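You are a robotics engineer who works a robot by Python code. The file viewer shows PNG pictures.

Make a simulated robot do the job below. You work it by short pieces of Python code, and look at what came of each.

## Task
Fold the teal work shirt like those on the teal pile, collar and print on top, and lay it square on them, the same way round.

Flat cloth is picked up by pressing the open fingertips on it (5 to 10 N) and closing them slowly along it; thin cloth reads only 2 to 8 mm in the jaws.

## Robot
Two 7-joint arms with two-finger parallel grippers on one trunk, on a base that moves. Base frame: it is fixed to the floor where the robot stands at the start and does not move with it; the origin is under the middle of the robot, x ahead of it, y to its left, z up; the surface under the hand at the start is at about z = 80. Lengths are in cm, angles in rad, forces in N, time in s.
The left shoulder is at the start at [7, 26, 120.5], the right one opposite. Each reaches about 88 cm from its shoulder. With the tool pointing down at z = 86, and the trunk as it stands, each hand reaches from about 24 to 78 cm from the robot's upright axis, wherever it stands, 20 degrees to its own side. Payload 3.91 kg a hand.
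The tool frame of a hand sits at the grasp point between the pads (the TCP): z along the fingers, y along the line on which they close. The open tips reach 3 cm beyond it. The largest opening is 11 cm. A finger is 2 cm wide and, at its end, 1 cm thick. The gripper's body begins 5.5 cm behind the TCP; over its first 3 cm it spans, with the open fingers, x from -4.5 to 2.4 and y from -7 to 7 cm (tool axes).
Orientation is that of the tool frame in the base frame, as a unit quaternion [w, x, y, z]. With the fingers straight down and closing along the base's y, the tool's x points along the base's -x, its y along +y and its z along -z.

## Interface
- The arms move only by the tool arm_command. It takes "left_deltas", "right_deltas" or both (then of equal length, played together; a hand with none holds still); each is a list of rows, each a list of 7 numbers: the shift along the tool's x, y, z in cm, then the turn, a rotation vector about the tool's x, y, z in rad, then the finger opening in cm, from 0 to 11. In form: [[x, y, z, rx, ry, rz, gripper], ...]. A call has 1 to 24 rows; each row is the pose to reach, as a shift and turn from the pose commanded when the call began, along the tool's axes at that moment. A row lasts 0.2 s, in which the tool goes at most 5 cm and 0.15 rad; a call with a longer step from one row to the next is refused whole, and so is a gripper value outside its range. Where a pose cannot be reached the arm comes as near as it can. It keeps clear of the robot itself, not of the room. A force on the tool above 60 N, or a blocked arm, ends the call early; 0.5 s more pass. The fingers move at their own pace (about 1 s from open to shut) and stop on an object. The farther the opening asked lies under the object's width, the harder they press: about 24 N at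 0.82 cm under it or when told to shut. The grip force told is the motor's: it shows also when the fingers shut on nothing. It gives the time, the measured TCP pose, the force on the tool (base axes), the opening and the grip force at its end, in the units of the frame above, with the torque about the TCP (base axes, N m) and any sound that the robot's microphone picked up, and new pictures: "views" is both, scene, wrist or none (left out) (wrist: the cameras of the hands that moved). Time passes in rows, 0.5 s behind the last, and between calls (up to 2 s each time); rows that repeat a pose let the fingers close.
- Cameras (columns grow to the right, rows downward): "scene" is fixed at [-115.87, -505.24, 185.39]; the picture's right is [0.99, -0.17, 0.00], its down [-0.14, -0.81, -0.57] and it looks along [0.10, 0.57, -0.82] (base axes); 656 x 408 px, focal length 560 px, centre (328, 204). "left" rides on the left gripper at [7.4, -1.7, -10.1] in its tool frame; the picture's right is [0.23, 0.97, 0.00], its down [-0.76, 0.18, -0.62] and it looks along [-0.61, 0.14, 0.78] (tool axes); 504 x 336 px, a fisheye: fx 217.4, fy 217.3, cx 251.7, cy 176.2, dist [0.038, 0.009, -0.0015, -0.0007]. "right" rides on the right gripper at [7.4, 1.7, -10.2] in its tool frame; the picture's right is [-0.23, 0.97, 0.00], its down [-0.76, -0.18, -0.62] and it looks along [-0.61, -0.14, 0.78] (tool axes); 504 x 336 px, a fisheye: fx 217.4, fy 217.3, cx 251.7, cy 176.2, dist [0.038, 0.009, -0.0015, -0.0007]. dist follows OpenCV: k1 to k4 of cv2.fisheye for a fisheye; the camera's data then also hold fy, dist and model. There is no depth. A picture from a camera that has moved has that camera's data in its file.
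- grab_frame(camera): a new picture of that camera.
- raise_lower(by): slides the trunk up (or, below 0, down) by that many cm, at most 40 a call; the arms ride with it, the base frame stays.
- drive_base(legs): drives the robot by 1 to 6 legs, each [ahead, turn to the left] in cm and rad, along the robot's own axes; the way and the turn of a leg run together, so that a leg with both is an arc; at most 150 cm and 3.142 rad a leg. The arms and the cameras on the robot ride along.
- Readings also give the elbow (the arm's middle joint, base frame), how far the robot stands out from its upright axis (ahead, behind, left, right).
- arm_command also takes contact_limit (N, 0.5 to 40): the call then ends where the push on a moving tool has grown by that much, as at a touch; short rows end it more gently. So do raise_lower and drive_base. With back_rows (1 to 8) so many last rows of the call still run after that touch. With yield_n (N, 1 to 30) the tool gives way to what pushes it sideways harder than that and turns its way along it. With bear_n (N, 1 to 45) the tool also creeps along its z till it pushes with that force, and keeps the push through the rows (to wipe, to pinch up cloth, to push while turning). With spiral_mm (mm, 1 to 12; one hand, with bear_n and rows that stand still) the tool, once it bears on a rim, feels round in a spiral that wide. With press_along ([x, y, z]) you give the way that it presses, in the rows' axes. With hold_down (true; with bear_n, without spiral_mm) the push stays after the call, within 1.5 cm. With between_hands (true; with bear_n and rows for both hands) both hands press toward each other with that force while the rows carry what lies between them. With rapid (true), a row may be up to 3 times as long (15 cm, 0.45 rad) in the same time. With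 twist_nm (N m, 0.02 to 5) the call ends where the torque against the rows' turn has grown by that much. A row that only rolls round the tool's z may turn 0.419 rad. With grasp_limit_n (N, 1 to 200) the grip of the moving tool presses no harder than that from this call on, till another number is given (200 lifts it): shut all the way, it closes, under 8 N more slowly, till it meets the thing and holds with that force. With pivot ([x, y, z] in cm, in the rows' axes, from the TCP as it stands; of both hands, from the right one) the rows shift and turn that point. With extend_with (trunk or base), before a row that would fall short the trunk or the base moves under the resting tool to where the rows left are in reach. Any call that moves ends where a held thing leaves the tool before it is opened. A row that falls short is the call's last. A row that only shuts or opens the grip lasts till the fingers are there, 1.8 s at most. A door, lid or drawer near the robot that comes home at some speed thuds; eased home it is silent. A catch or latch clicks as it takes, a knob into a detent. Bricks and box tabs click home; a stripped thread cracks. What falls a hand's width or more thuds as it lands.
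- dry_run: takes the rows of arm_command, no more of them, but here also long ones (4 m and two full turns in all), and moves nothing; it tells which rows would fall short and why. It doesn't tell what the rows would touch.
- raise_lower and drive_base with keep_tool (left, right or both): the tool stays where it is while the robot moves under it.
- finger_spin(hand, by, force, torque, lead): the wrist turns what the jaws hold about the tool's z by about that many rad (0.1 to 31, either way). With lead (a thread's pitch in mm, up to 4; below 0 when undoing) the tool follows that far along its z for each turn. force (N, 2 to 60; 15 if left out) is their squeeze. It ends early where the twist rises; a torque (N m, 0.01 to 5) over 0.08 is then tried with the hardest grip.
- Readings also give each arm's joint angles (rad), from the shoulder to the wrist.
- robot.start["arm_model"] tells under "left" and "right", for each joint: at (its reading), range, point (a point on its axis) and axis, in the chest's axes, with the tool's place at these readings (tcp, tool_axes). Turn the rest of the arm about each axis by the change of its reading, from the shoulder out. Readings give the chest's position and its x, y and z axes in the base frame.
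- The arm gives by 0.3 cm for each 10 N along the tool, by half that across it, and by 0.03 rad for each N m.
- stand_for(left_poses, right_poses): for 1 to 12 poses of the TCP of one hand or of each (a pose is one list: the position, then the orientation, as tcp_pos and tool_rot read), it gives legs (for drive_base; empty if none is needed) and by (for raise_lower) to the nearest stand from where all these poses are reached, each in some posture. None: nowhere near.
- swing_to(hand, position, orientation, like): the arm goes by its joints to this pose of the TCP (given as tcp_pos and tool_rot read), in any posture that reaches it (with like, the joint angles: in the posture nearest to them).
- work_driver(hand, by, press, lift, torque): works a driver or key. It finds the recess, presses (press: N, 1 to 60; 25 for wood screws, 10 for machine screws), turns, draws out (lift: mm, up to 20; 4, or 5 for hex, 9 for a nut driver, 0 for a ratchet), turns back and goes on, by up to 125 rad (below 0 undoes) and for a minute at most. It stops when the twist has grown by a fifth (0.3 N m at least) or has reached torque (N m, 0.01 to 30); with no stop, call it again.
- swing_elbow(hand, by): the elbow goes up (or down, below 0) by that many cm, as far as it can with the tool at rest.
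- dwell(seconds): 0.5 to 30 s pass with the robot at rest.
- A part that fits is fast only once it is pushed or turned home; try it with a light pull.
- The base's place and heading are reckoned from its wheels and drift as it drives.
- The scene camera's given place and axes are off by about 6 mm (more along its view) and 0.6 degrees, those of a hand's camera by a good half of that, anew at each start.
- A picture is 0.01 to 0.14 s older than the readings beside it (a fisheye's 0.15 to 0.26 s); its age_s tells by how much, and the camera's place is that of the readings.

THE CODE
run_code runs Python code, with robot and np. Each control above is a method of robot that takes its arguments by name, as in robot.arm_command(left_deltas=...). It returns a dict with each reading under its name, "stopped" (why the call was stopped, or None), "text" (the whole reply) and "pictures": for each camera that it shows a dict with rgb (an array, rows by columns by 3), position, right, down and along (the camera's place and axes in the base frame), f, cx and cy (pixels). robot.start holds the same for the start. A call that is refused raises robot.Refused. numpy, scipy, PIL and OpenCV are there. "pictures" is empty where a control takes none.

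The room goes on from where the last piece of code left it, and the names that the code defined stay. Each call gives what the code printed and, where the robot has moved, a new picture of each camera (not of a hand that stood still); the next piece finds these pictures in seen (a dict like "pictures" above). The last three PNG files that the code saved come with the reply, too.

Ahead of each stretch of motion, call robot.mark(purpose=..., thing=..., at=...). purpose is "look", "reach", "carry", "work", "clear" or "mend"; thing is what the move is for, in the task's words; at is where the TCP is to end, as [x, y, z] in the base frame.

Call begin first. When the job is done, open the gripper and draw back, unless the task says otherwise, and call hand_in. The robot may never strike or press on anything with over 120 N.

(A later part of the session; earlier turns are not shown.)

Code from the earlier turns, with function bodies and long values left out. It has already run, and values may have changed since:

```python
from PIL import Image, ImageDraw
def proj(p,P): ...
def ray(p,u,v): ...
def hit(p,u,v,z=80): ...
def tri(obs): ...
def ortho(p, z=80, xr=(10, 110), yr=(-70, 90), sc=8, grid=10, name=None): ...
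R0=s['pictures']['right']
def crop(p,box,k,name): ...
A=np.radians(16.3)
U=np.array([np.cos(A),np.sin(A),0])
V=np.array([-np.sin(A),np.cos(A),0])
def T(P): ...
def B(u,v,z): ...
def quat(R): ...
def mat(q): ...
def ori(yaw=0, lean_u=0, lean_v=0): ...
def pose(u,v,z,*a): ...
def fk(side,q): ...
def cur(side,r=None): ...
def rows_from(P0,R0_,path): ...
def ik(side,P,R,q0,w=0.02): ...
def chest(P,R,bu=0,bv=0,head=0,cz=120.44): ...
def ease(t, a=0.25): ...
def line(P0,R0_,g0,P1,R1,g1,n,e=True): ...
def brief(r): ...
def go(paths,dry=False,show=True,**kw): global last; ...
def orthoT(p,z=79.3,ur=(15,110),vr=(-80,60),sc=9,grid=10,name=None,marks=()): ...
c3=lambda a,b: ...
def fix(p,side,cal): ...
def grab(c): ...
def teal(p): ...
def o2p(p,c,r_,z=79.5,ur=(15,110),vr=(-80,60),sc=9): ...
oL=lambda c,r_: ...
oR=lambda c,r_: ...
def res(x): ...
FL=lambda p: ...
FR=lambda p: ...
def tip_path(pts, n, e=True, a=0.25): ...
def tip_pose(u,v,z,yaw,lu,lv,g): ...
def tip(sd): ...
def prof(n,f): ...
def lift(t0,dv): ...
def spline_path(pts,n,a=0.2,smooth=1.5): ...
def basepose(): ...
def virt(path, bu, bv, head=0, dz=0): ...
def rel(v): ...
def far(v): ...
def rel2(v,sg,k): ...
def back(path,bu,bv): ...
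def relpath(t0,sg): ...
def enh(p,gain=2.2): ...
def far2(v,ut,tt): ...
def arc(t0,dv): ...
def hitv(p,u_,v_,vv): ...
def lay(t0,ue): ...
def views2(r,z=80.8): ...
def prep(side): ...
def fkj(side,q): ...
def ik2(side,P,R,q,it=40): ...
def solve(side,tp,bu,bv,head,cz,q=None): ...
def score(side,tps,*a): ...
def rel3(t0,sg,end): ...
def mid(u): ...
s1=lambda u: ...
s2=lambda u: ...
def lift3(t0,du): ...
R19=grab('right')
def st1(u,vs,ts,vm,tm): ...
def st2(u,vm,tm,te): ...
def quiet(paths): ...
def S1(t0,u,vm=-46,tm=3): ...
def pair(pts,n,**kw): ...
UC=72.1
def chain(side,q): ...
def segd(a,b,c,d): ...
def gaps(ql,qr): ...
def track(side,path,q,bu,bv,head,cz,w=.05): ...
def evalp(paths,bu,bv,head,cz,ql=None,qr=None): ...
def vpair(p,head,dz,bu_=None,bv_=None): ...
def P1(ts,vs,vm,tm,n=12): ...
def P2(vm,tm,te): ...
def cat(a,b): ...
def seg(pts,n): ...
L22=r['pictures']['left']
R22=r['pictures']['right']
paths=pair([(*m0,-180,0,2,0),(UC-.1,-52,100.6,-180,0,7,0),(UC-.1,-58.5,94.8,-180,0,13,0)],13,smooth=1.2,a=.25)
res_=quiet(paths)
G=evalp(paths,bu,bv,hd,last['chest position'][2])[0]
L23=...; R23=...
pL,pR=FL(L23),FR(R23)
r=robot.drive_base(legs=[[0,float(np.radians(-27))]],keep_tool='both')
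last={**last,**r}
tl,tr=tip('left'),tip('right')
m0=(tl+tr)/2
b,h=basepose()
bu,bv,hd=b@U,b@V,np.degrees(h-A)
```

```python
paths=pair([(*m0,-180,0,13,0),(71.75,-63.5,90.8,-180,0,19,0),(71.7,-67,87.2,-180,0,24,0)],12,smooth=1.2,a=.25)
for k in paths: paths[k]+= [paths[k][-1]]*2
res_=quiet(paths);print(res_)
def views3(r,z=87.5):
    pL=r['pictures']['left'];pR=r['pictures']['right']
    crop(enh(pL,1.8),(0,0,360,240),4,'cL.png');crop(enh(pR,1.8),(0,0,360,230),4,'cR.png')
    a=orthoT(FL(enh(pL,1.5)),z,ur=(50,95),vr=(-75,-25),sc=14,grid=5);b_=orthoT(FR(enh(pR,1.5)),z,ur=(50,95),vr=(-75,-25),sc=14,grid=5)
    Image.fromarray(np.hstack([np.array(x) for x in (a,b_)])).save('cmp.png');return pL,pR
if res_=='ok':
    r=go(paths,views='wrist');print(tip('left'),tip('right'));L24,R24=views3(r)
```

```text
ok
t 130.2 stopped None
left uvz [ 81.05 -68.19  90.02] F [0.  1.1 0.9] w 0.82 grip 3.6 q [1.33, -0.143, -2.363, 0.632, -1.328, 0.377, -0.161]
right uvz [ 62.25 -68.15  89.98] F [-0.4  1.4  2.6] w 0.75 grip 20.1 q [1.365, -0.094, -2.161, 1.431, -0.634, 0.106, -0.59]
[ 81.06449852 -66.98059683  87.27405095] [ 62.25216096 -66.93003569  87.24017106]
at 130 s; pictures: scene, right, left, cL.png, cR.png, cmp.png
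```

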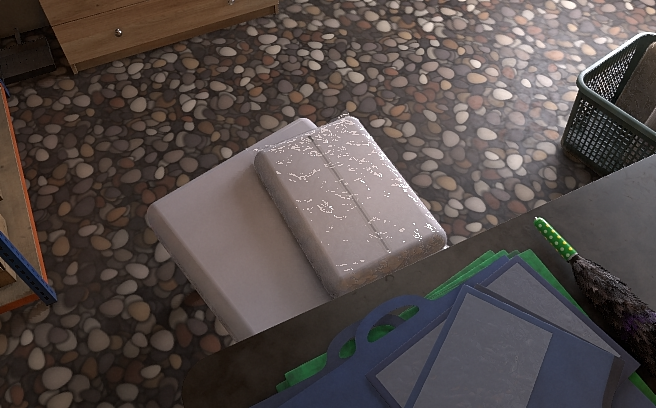

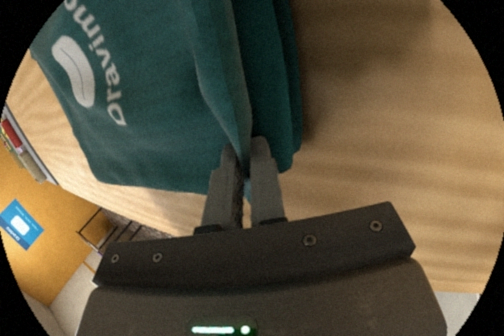

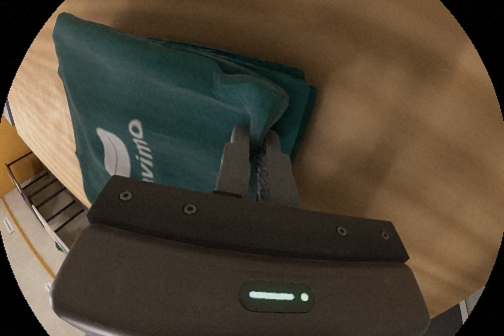

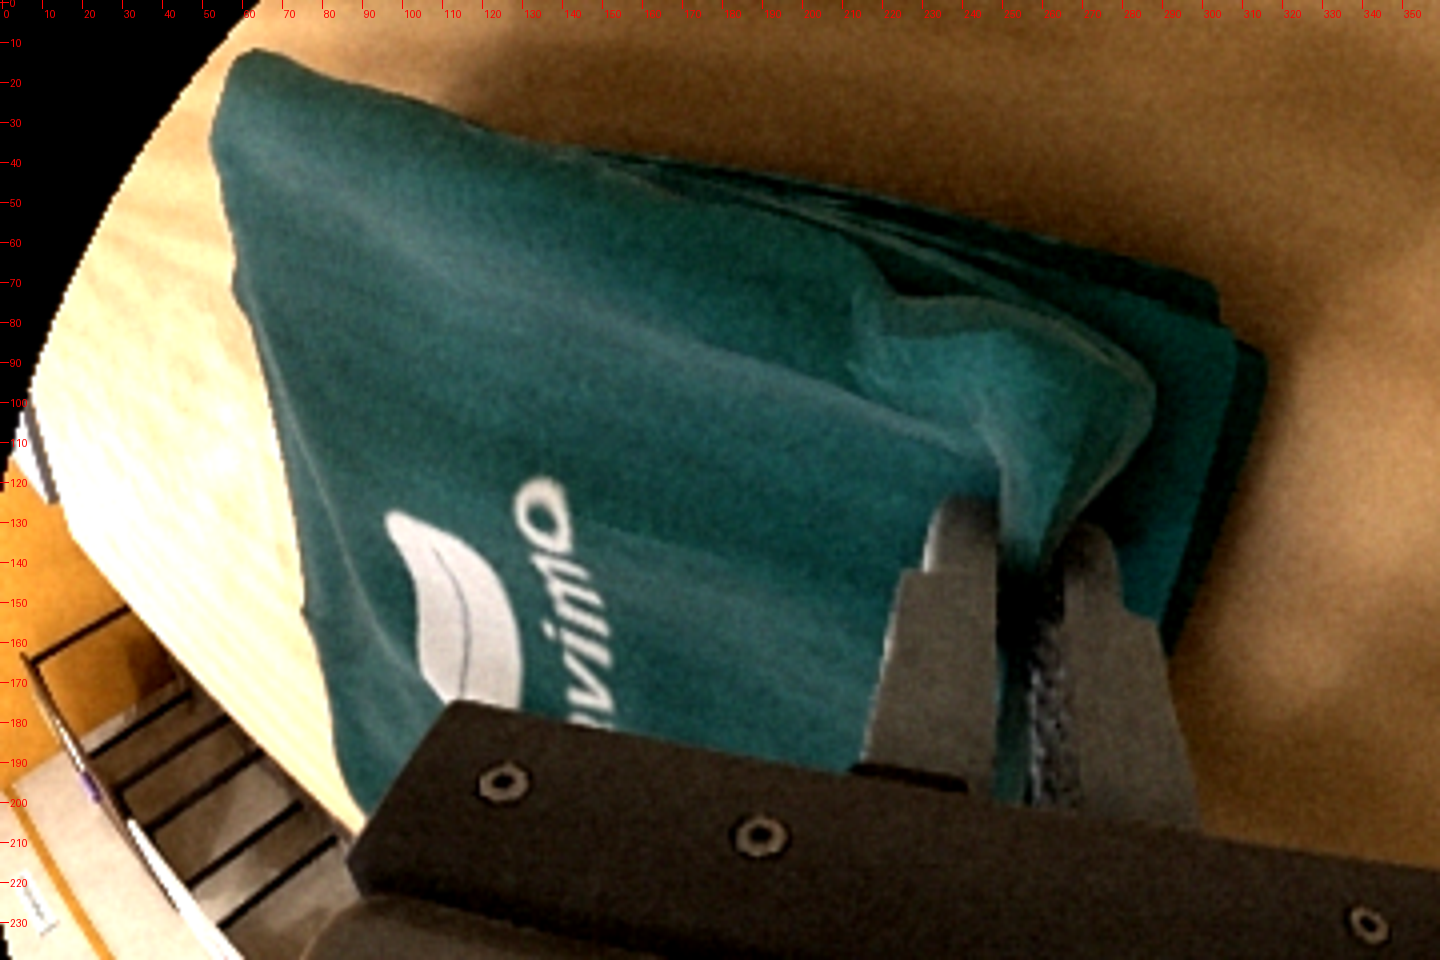

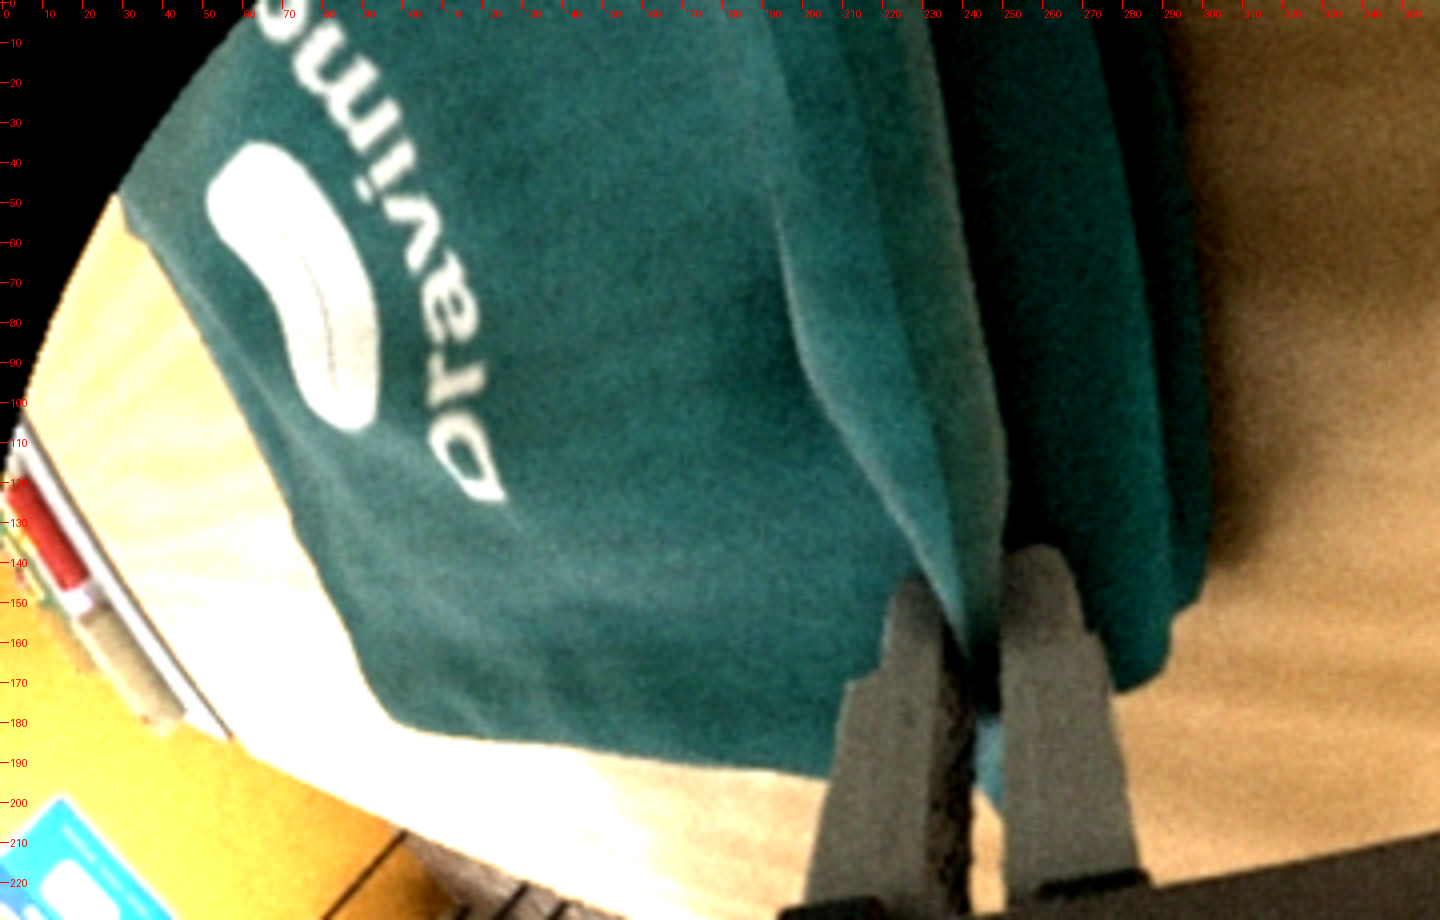

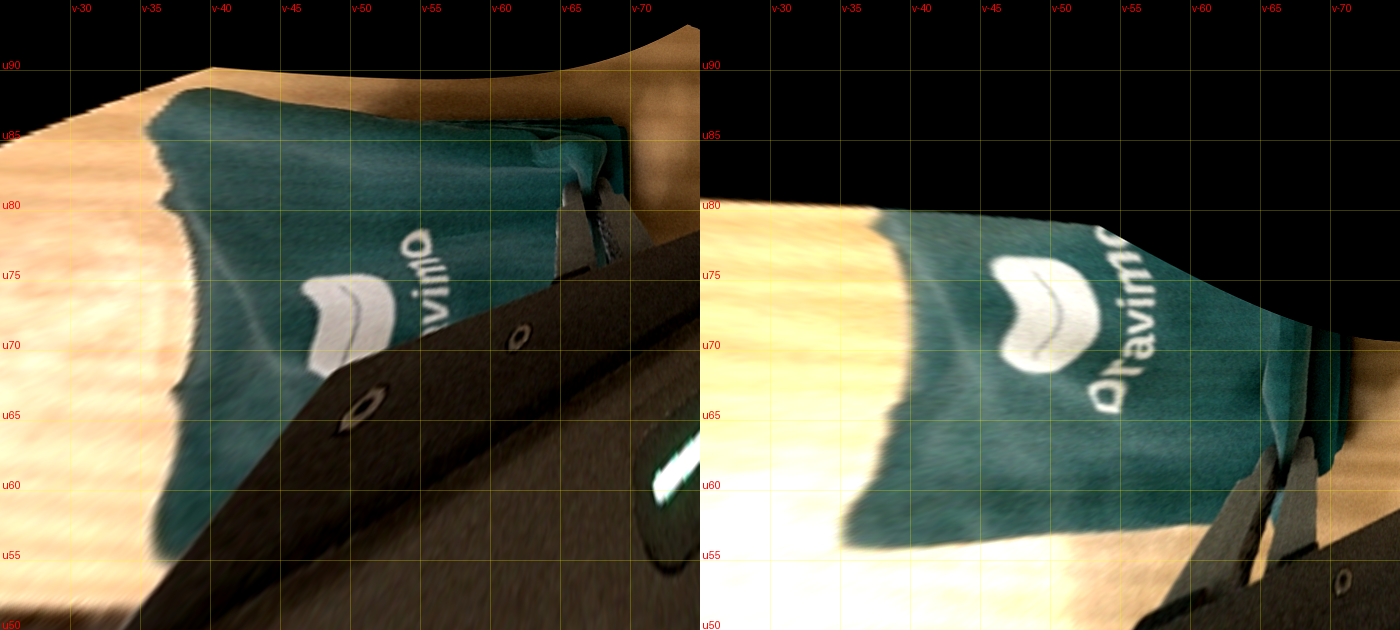

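```python
tl,tr=tip('left'),tip('right');m0=(tl+tr)/2
o0=(m0[0],m0[1]+.6,m0[2]+.5,-180,0,24,3)
op=pair([tuple(np.array(o0)+[0,.01,0,0,0,0,0]),o0],1,smooth=0,a=.01);op={k:v*3 for k,v in op.items()}
sl=pair([o0,(m0[0],-69.5,87.9,-180,0,19,3),(m0[0],-72.5,88.3,-180,0,10,3),(m0[0],-73.3,91.5,-180,0,6,3.5),(m0[0]-.5,-71,98,-180,0,3,5),(m0[0]-1,-67.5,106,-180,0,0,7)],17,smooth=1,a=.25)
paths=cat(op,sl)
for k in paths: paths[k]+= [paths[k][-1]]*2
res_=quiet(paths);G=evalp(paths,bu,bv,hd,last['chest position'][2])[0];print(res_,min(G))
if res_=='ok' and min(G)>11:
    robot.mark(purpose='clear',thing='teal work shirt on the teal pile',at=[float(x) for x in paths['left'][-1][0]])
    r=go(paths,views='wrist');L25,R25=views3(r)
```

```text
ok 15.3
t 136.7 stopped None
left uvz [ 80.18 -67.65 108.96] F [ 0.3 -0.1  0. ] w 6.83 grip 0.1 q [1.766, 0.386, -1.969, 1.639, -1.239, 0.161, 0.243]
right uvz [ 61.2  -67.62 108.98] F [ 0.2 -0.1  0.3] w 6.95 grip 0.1 q [1.848, -0.274, -1.939, 1.735, -1.086, 0.195, -0.131]
at 137 s; pictures: scene, right, left, cL.png, cR.png, cmp.png
```

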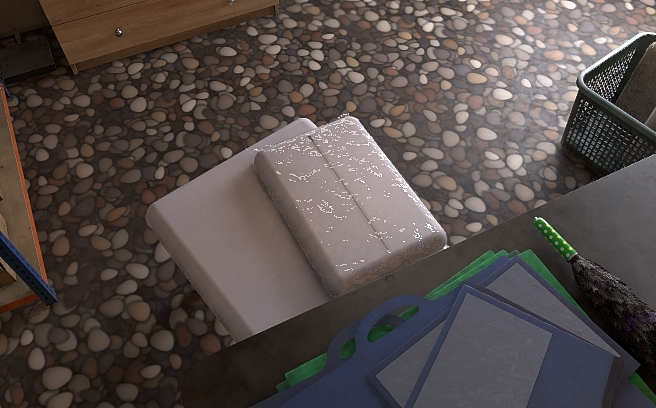

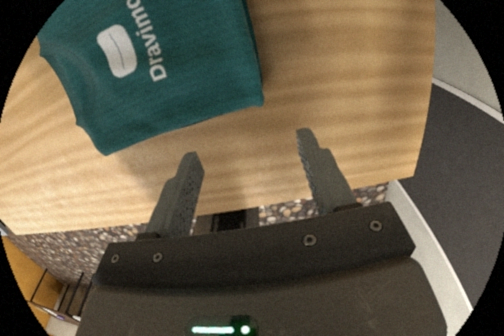

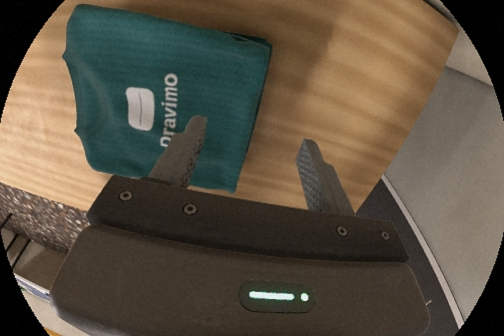

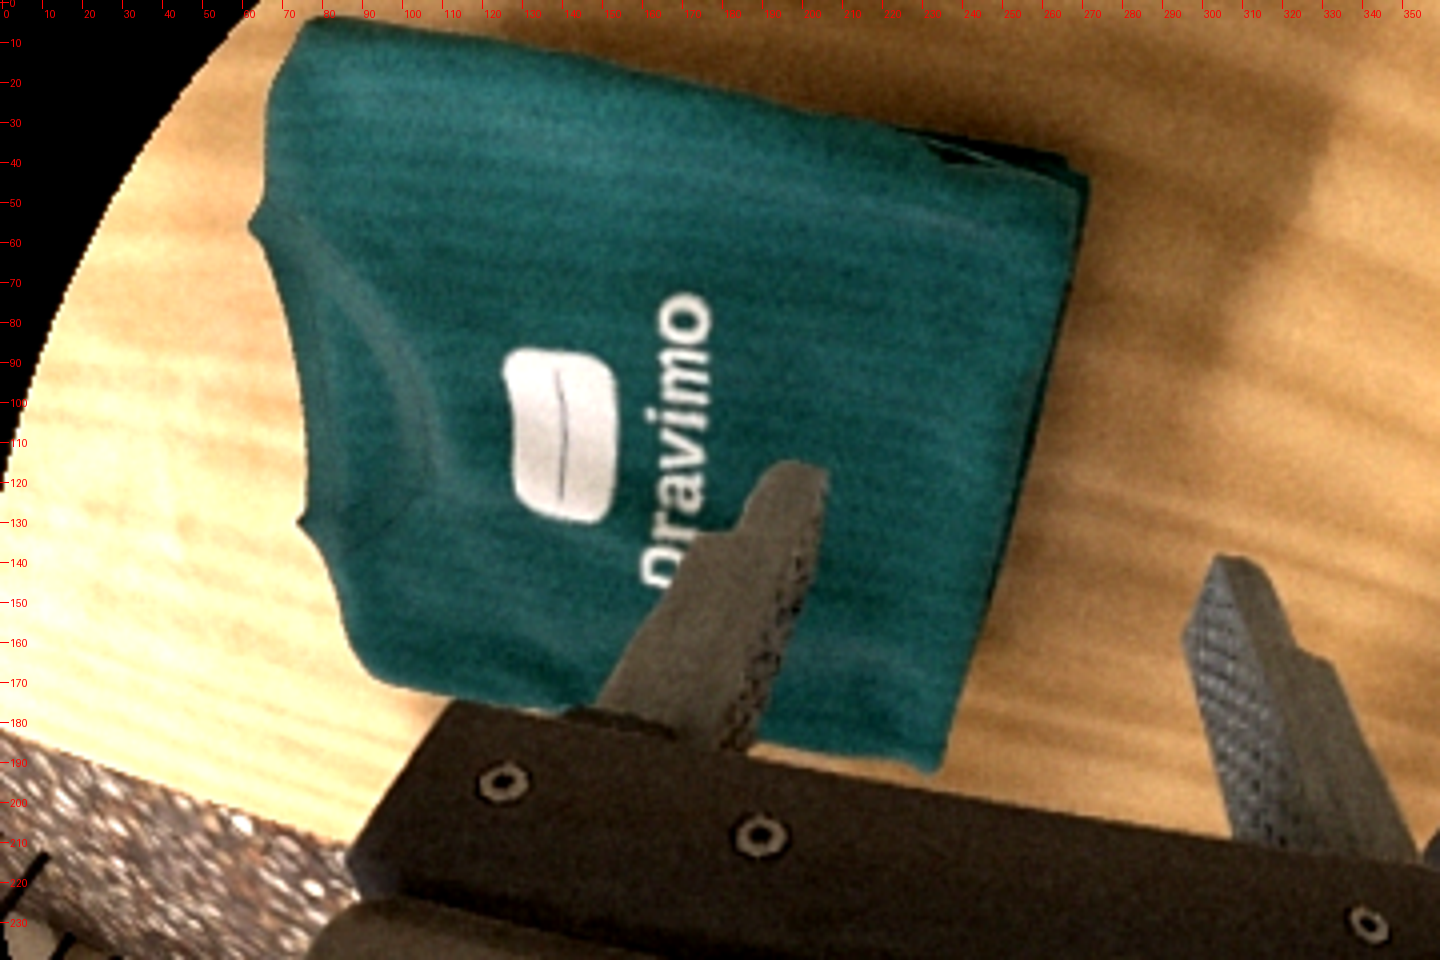

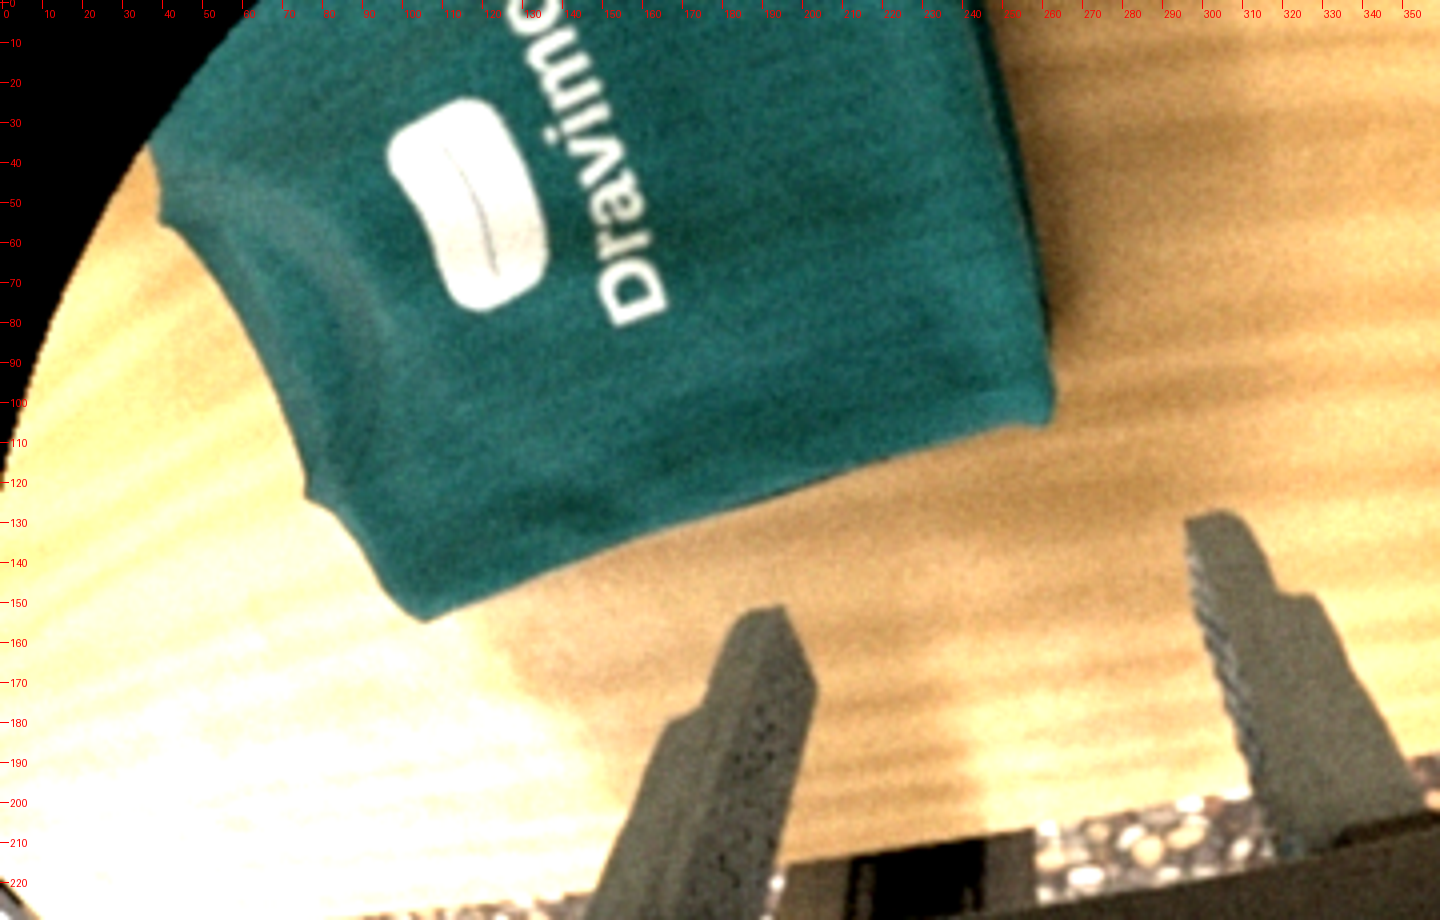

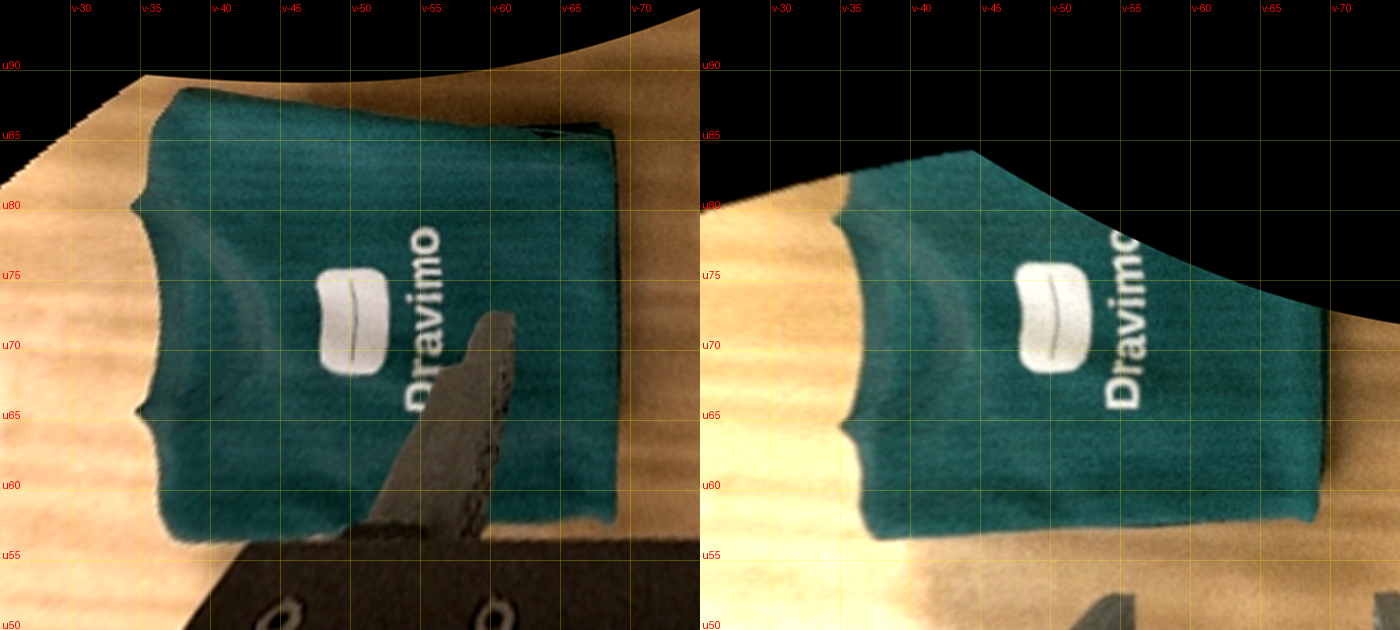

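```python
pL,pR=FL(L25),FR(R25)
for nm,l,r_ in (('neck far',(61,56),(39,55)),('neck near',(73,130),(75.5,123.5)),('sh near',(94,169),(105,154.5)),('fold near corner',(233,192),(261,105)),('logo far top',(126,88),(97,33)),('logo near bottom',(151,128),(135,70))):
    X,e=tri([(pL,*l),(pR,*r_)]);print(nm,T(X),e)
tl,tr=tip('left'),tip('right')
pl=line(*cur('left'),6.8,*tip_pose(81,-24,103,-170,0,0,8),16);pr=line(*cur('right'),7,*tip_pose(55,-76,108,-180,0,0,8),16)
paths={'left':pl+[pl[-1]]*2,'right':pr+[pr[-1]]*2}
res_=quiet(paths);print(res_)
if res_=='ok':
    robot.mark(purpose='clear',thing='teal work shirt on the teal pile',at=[float(x) for x in pl[-1][0]])
    r=go(paths,views='wrist');L26=r['pictures']['left'];R26=r['pictures']['right']
    crop(enh(L26,1.8),(230,0,504,230),5,'cL.png')
    orthoT(FL(enh(L26,1.5)),87.5,ur=(50,95),vr=(-75,-25),sc=16,grid=5,name='oL.png')
```

```text
neck far [ 79.9 -32.5  85.8] [array([-0.,  0.]), array([ 0., -0.])]
neck near [ 64.3 -32.6  85.5] [array([ 0.3, -0.1]), array([-0.3,  0.2])]
sh near [ 56.8 -38.   87.8] [array([-0.2,  0.1]), array([ 0.2, -0.2])]
fold near corner [ 57.8 -68.7  87.5] [array([-0.4,  0. ]), array([ 0.4, -0.2])]
logo far top [ 76.  -48.7  88.8] [array([ 1.4, -0.3]), array([-1.3,  0.9])]
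logo near bottom [ 68.5 -51.9  87.2] [array([-1.2,  0.4]), array([ 1.2, -0.9])]
ok
t 140.4 stopped None
left uvz [ 80.97 -23.91 105.95] F [ 0.2 -0.1 -0.4] w 7.78 grip 0.0 q [1.89, 1.562, -2.068, 2.009, -1.403, -0.068, -0.391]
right uvz [ 55.05 -75.89 111.  ] F [0.2 0.2 0.5] w 7.85 grip 0.1 q [1.899, -0.024, -1.948, 2.075, -1.086, 0.106, -0.075]
at 140 s; pictures: scene, right, left, cL.png, oL.png
```

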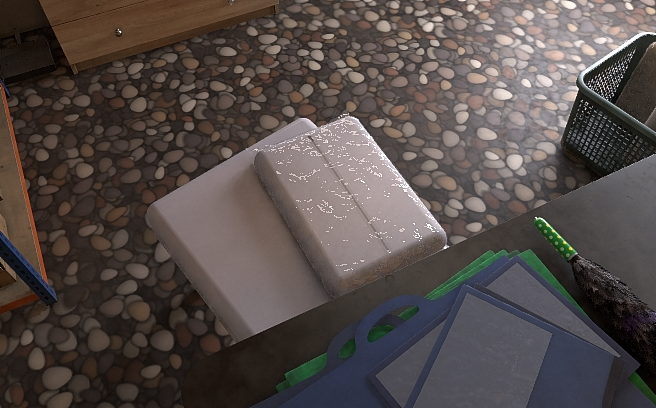

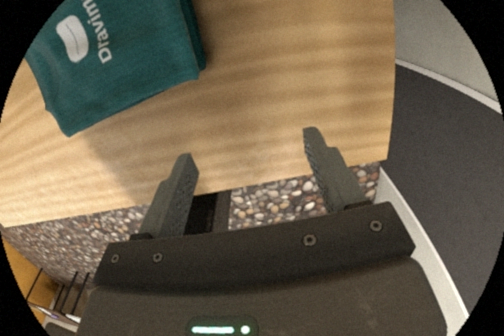

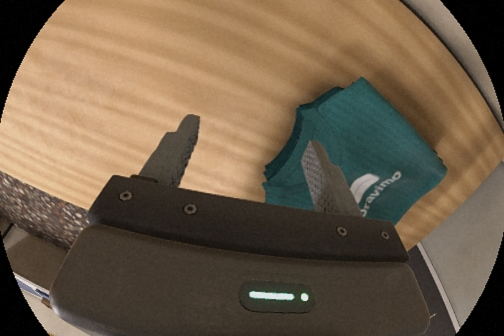

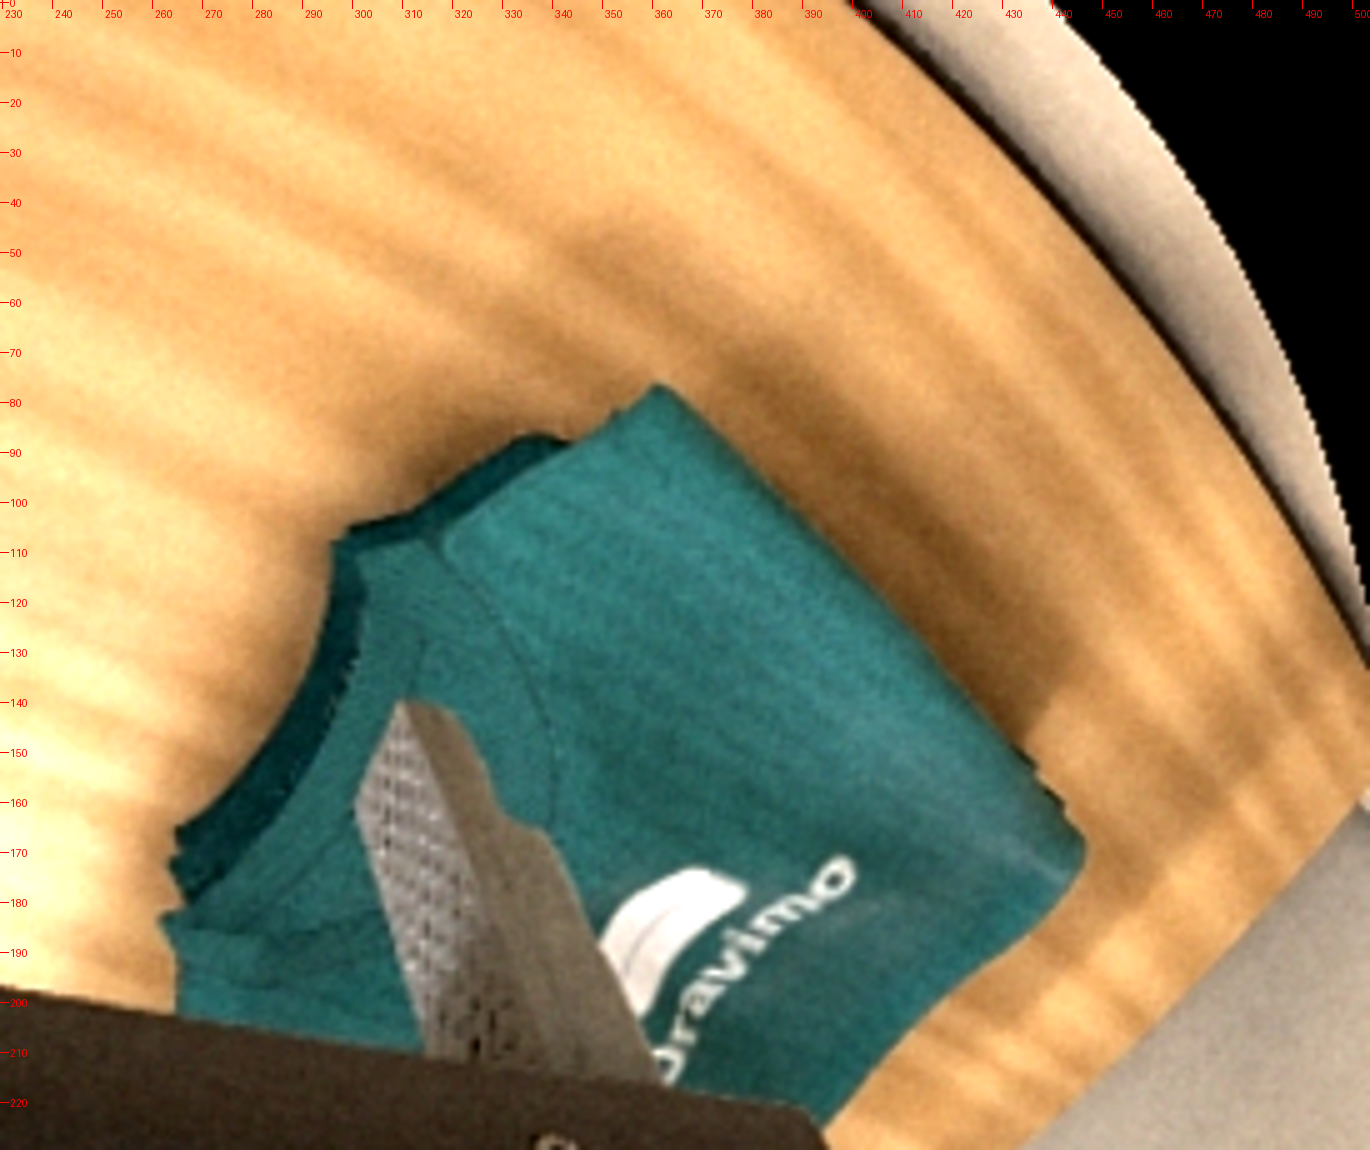

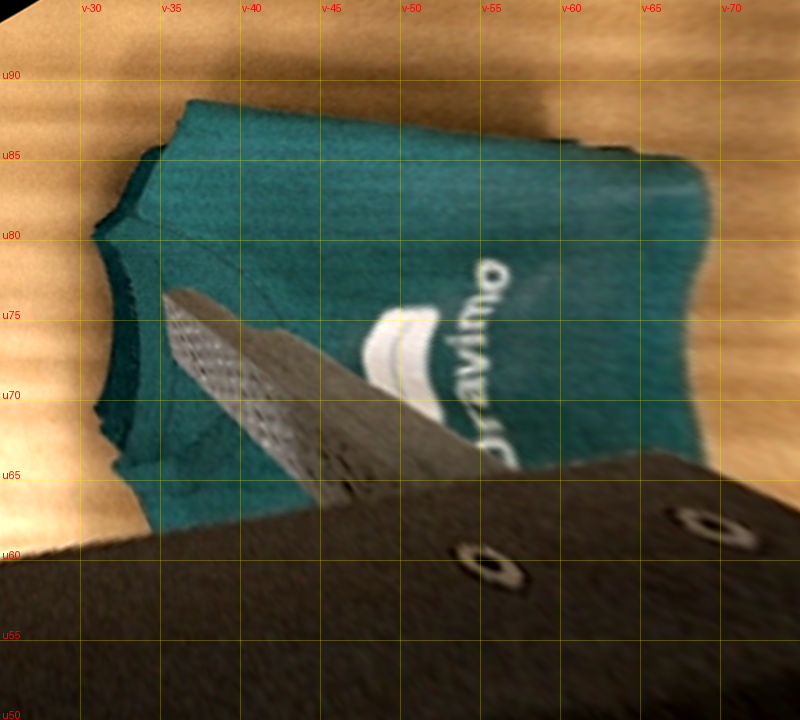

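```python
pL,pR=FL(L26),FR(R26)
print('table corner now',T(hit(pR,388,158,80)),' at start',T(hit(FR(R0),*c3(94,567),80)),' before lay-down',T(hit(FR(R19),434,158,80)))
for nm,a,b_ in (('far shoulder',(FL(L25),77,4),(pL,361,76)),('far fold corner',(FL(L25),267,47),(pL,446.5,168))):
    X,e=tri([a,b_]);print(nm,T(X),e)
print('pile bottom neck near now',T(hit(pL,264.5,165,80.2)),'far',T(hit(pL,298.5,104.5,80.2)))
crop(enh(R26,1.8),(10,0,260,160),5,'cR.png')
print(last['left_width'],last['right_width'],tip('left'),tip('right'))
```

```text
table corner now [  29.4 -106.    80. ]  at start [  29.5 -104.8   80. ]  before lay-down [  29.3 -105.3   80. ]
far shoulder [ 88.8 -37.3  86.6] [array([ 0., -0.]), array([-0., -0.])]
far fold corner [ 85.1 -68.2  87.1] [array([-0.1,  0.2]), array([ 0.1, -0.1])]
pile bottom neck near now [ 64.9 -33.4  80.2] far [ 79.1 -33.4  80.2]
7.78 7.85 [ 80.97328257 -23.93180758 102.95009598] [ 55.06269306 -75.90541936 108.00004797]
at 140 s; pictures: cR.png
```

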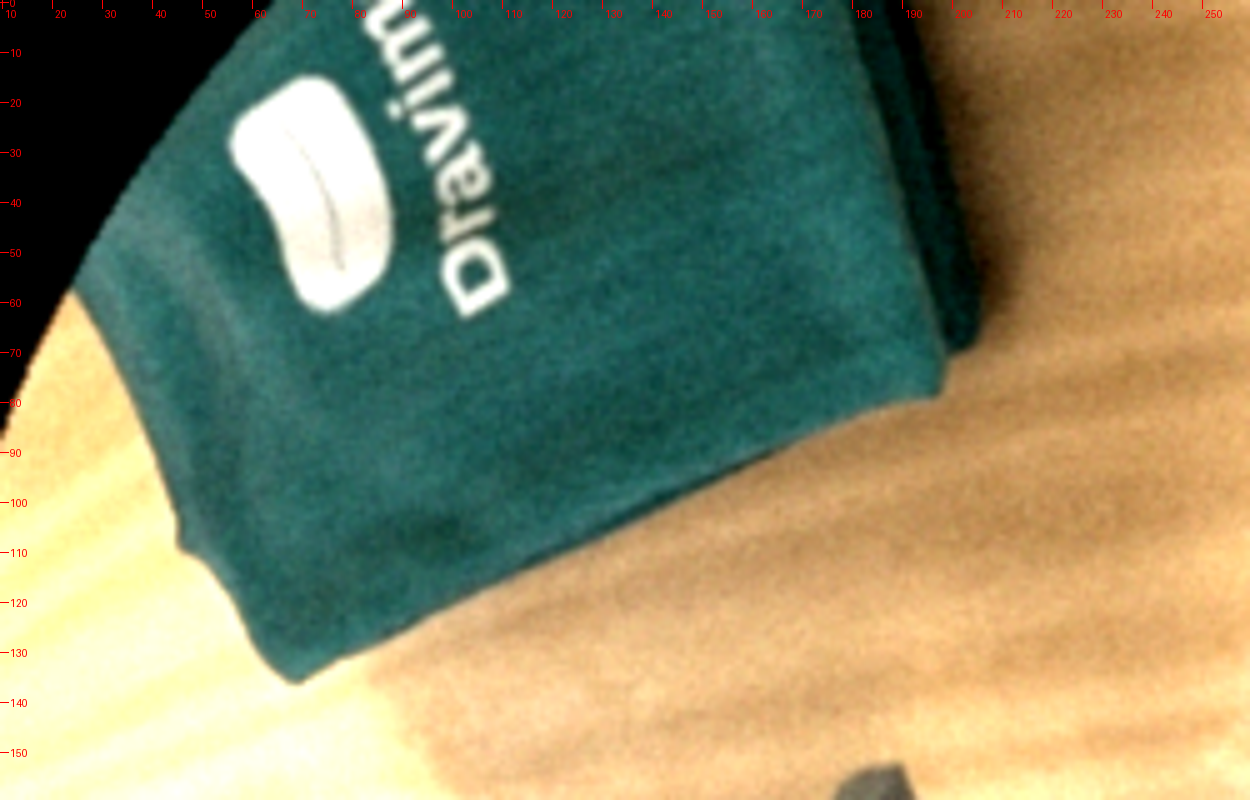

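Request:
hand_in()

```text
Handed in.
```

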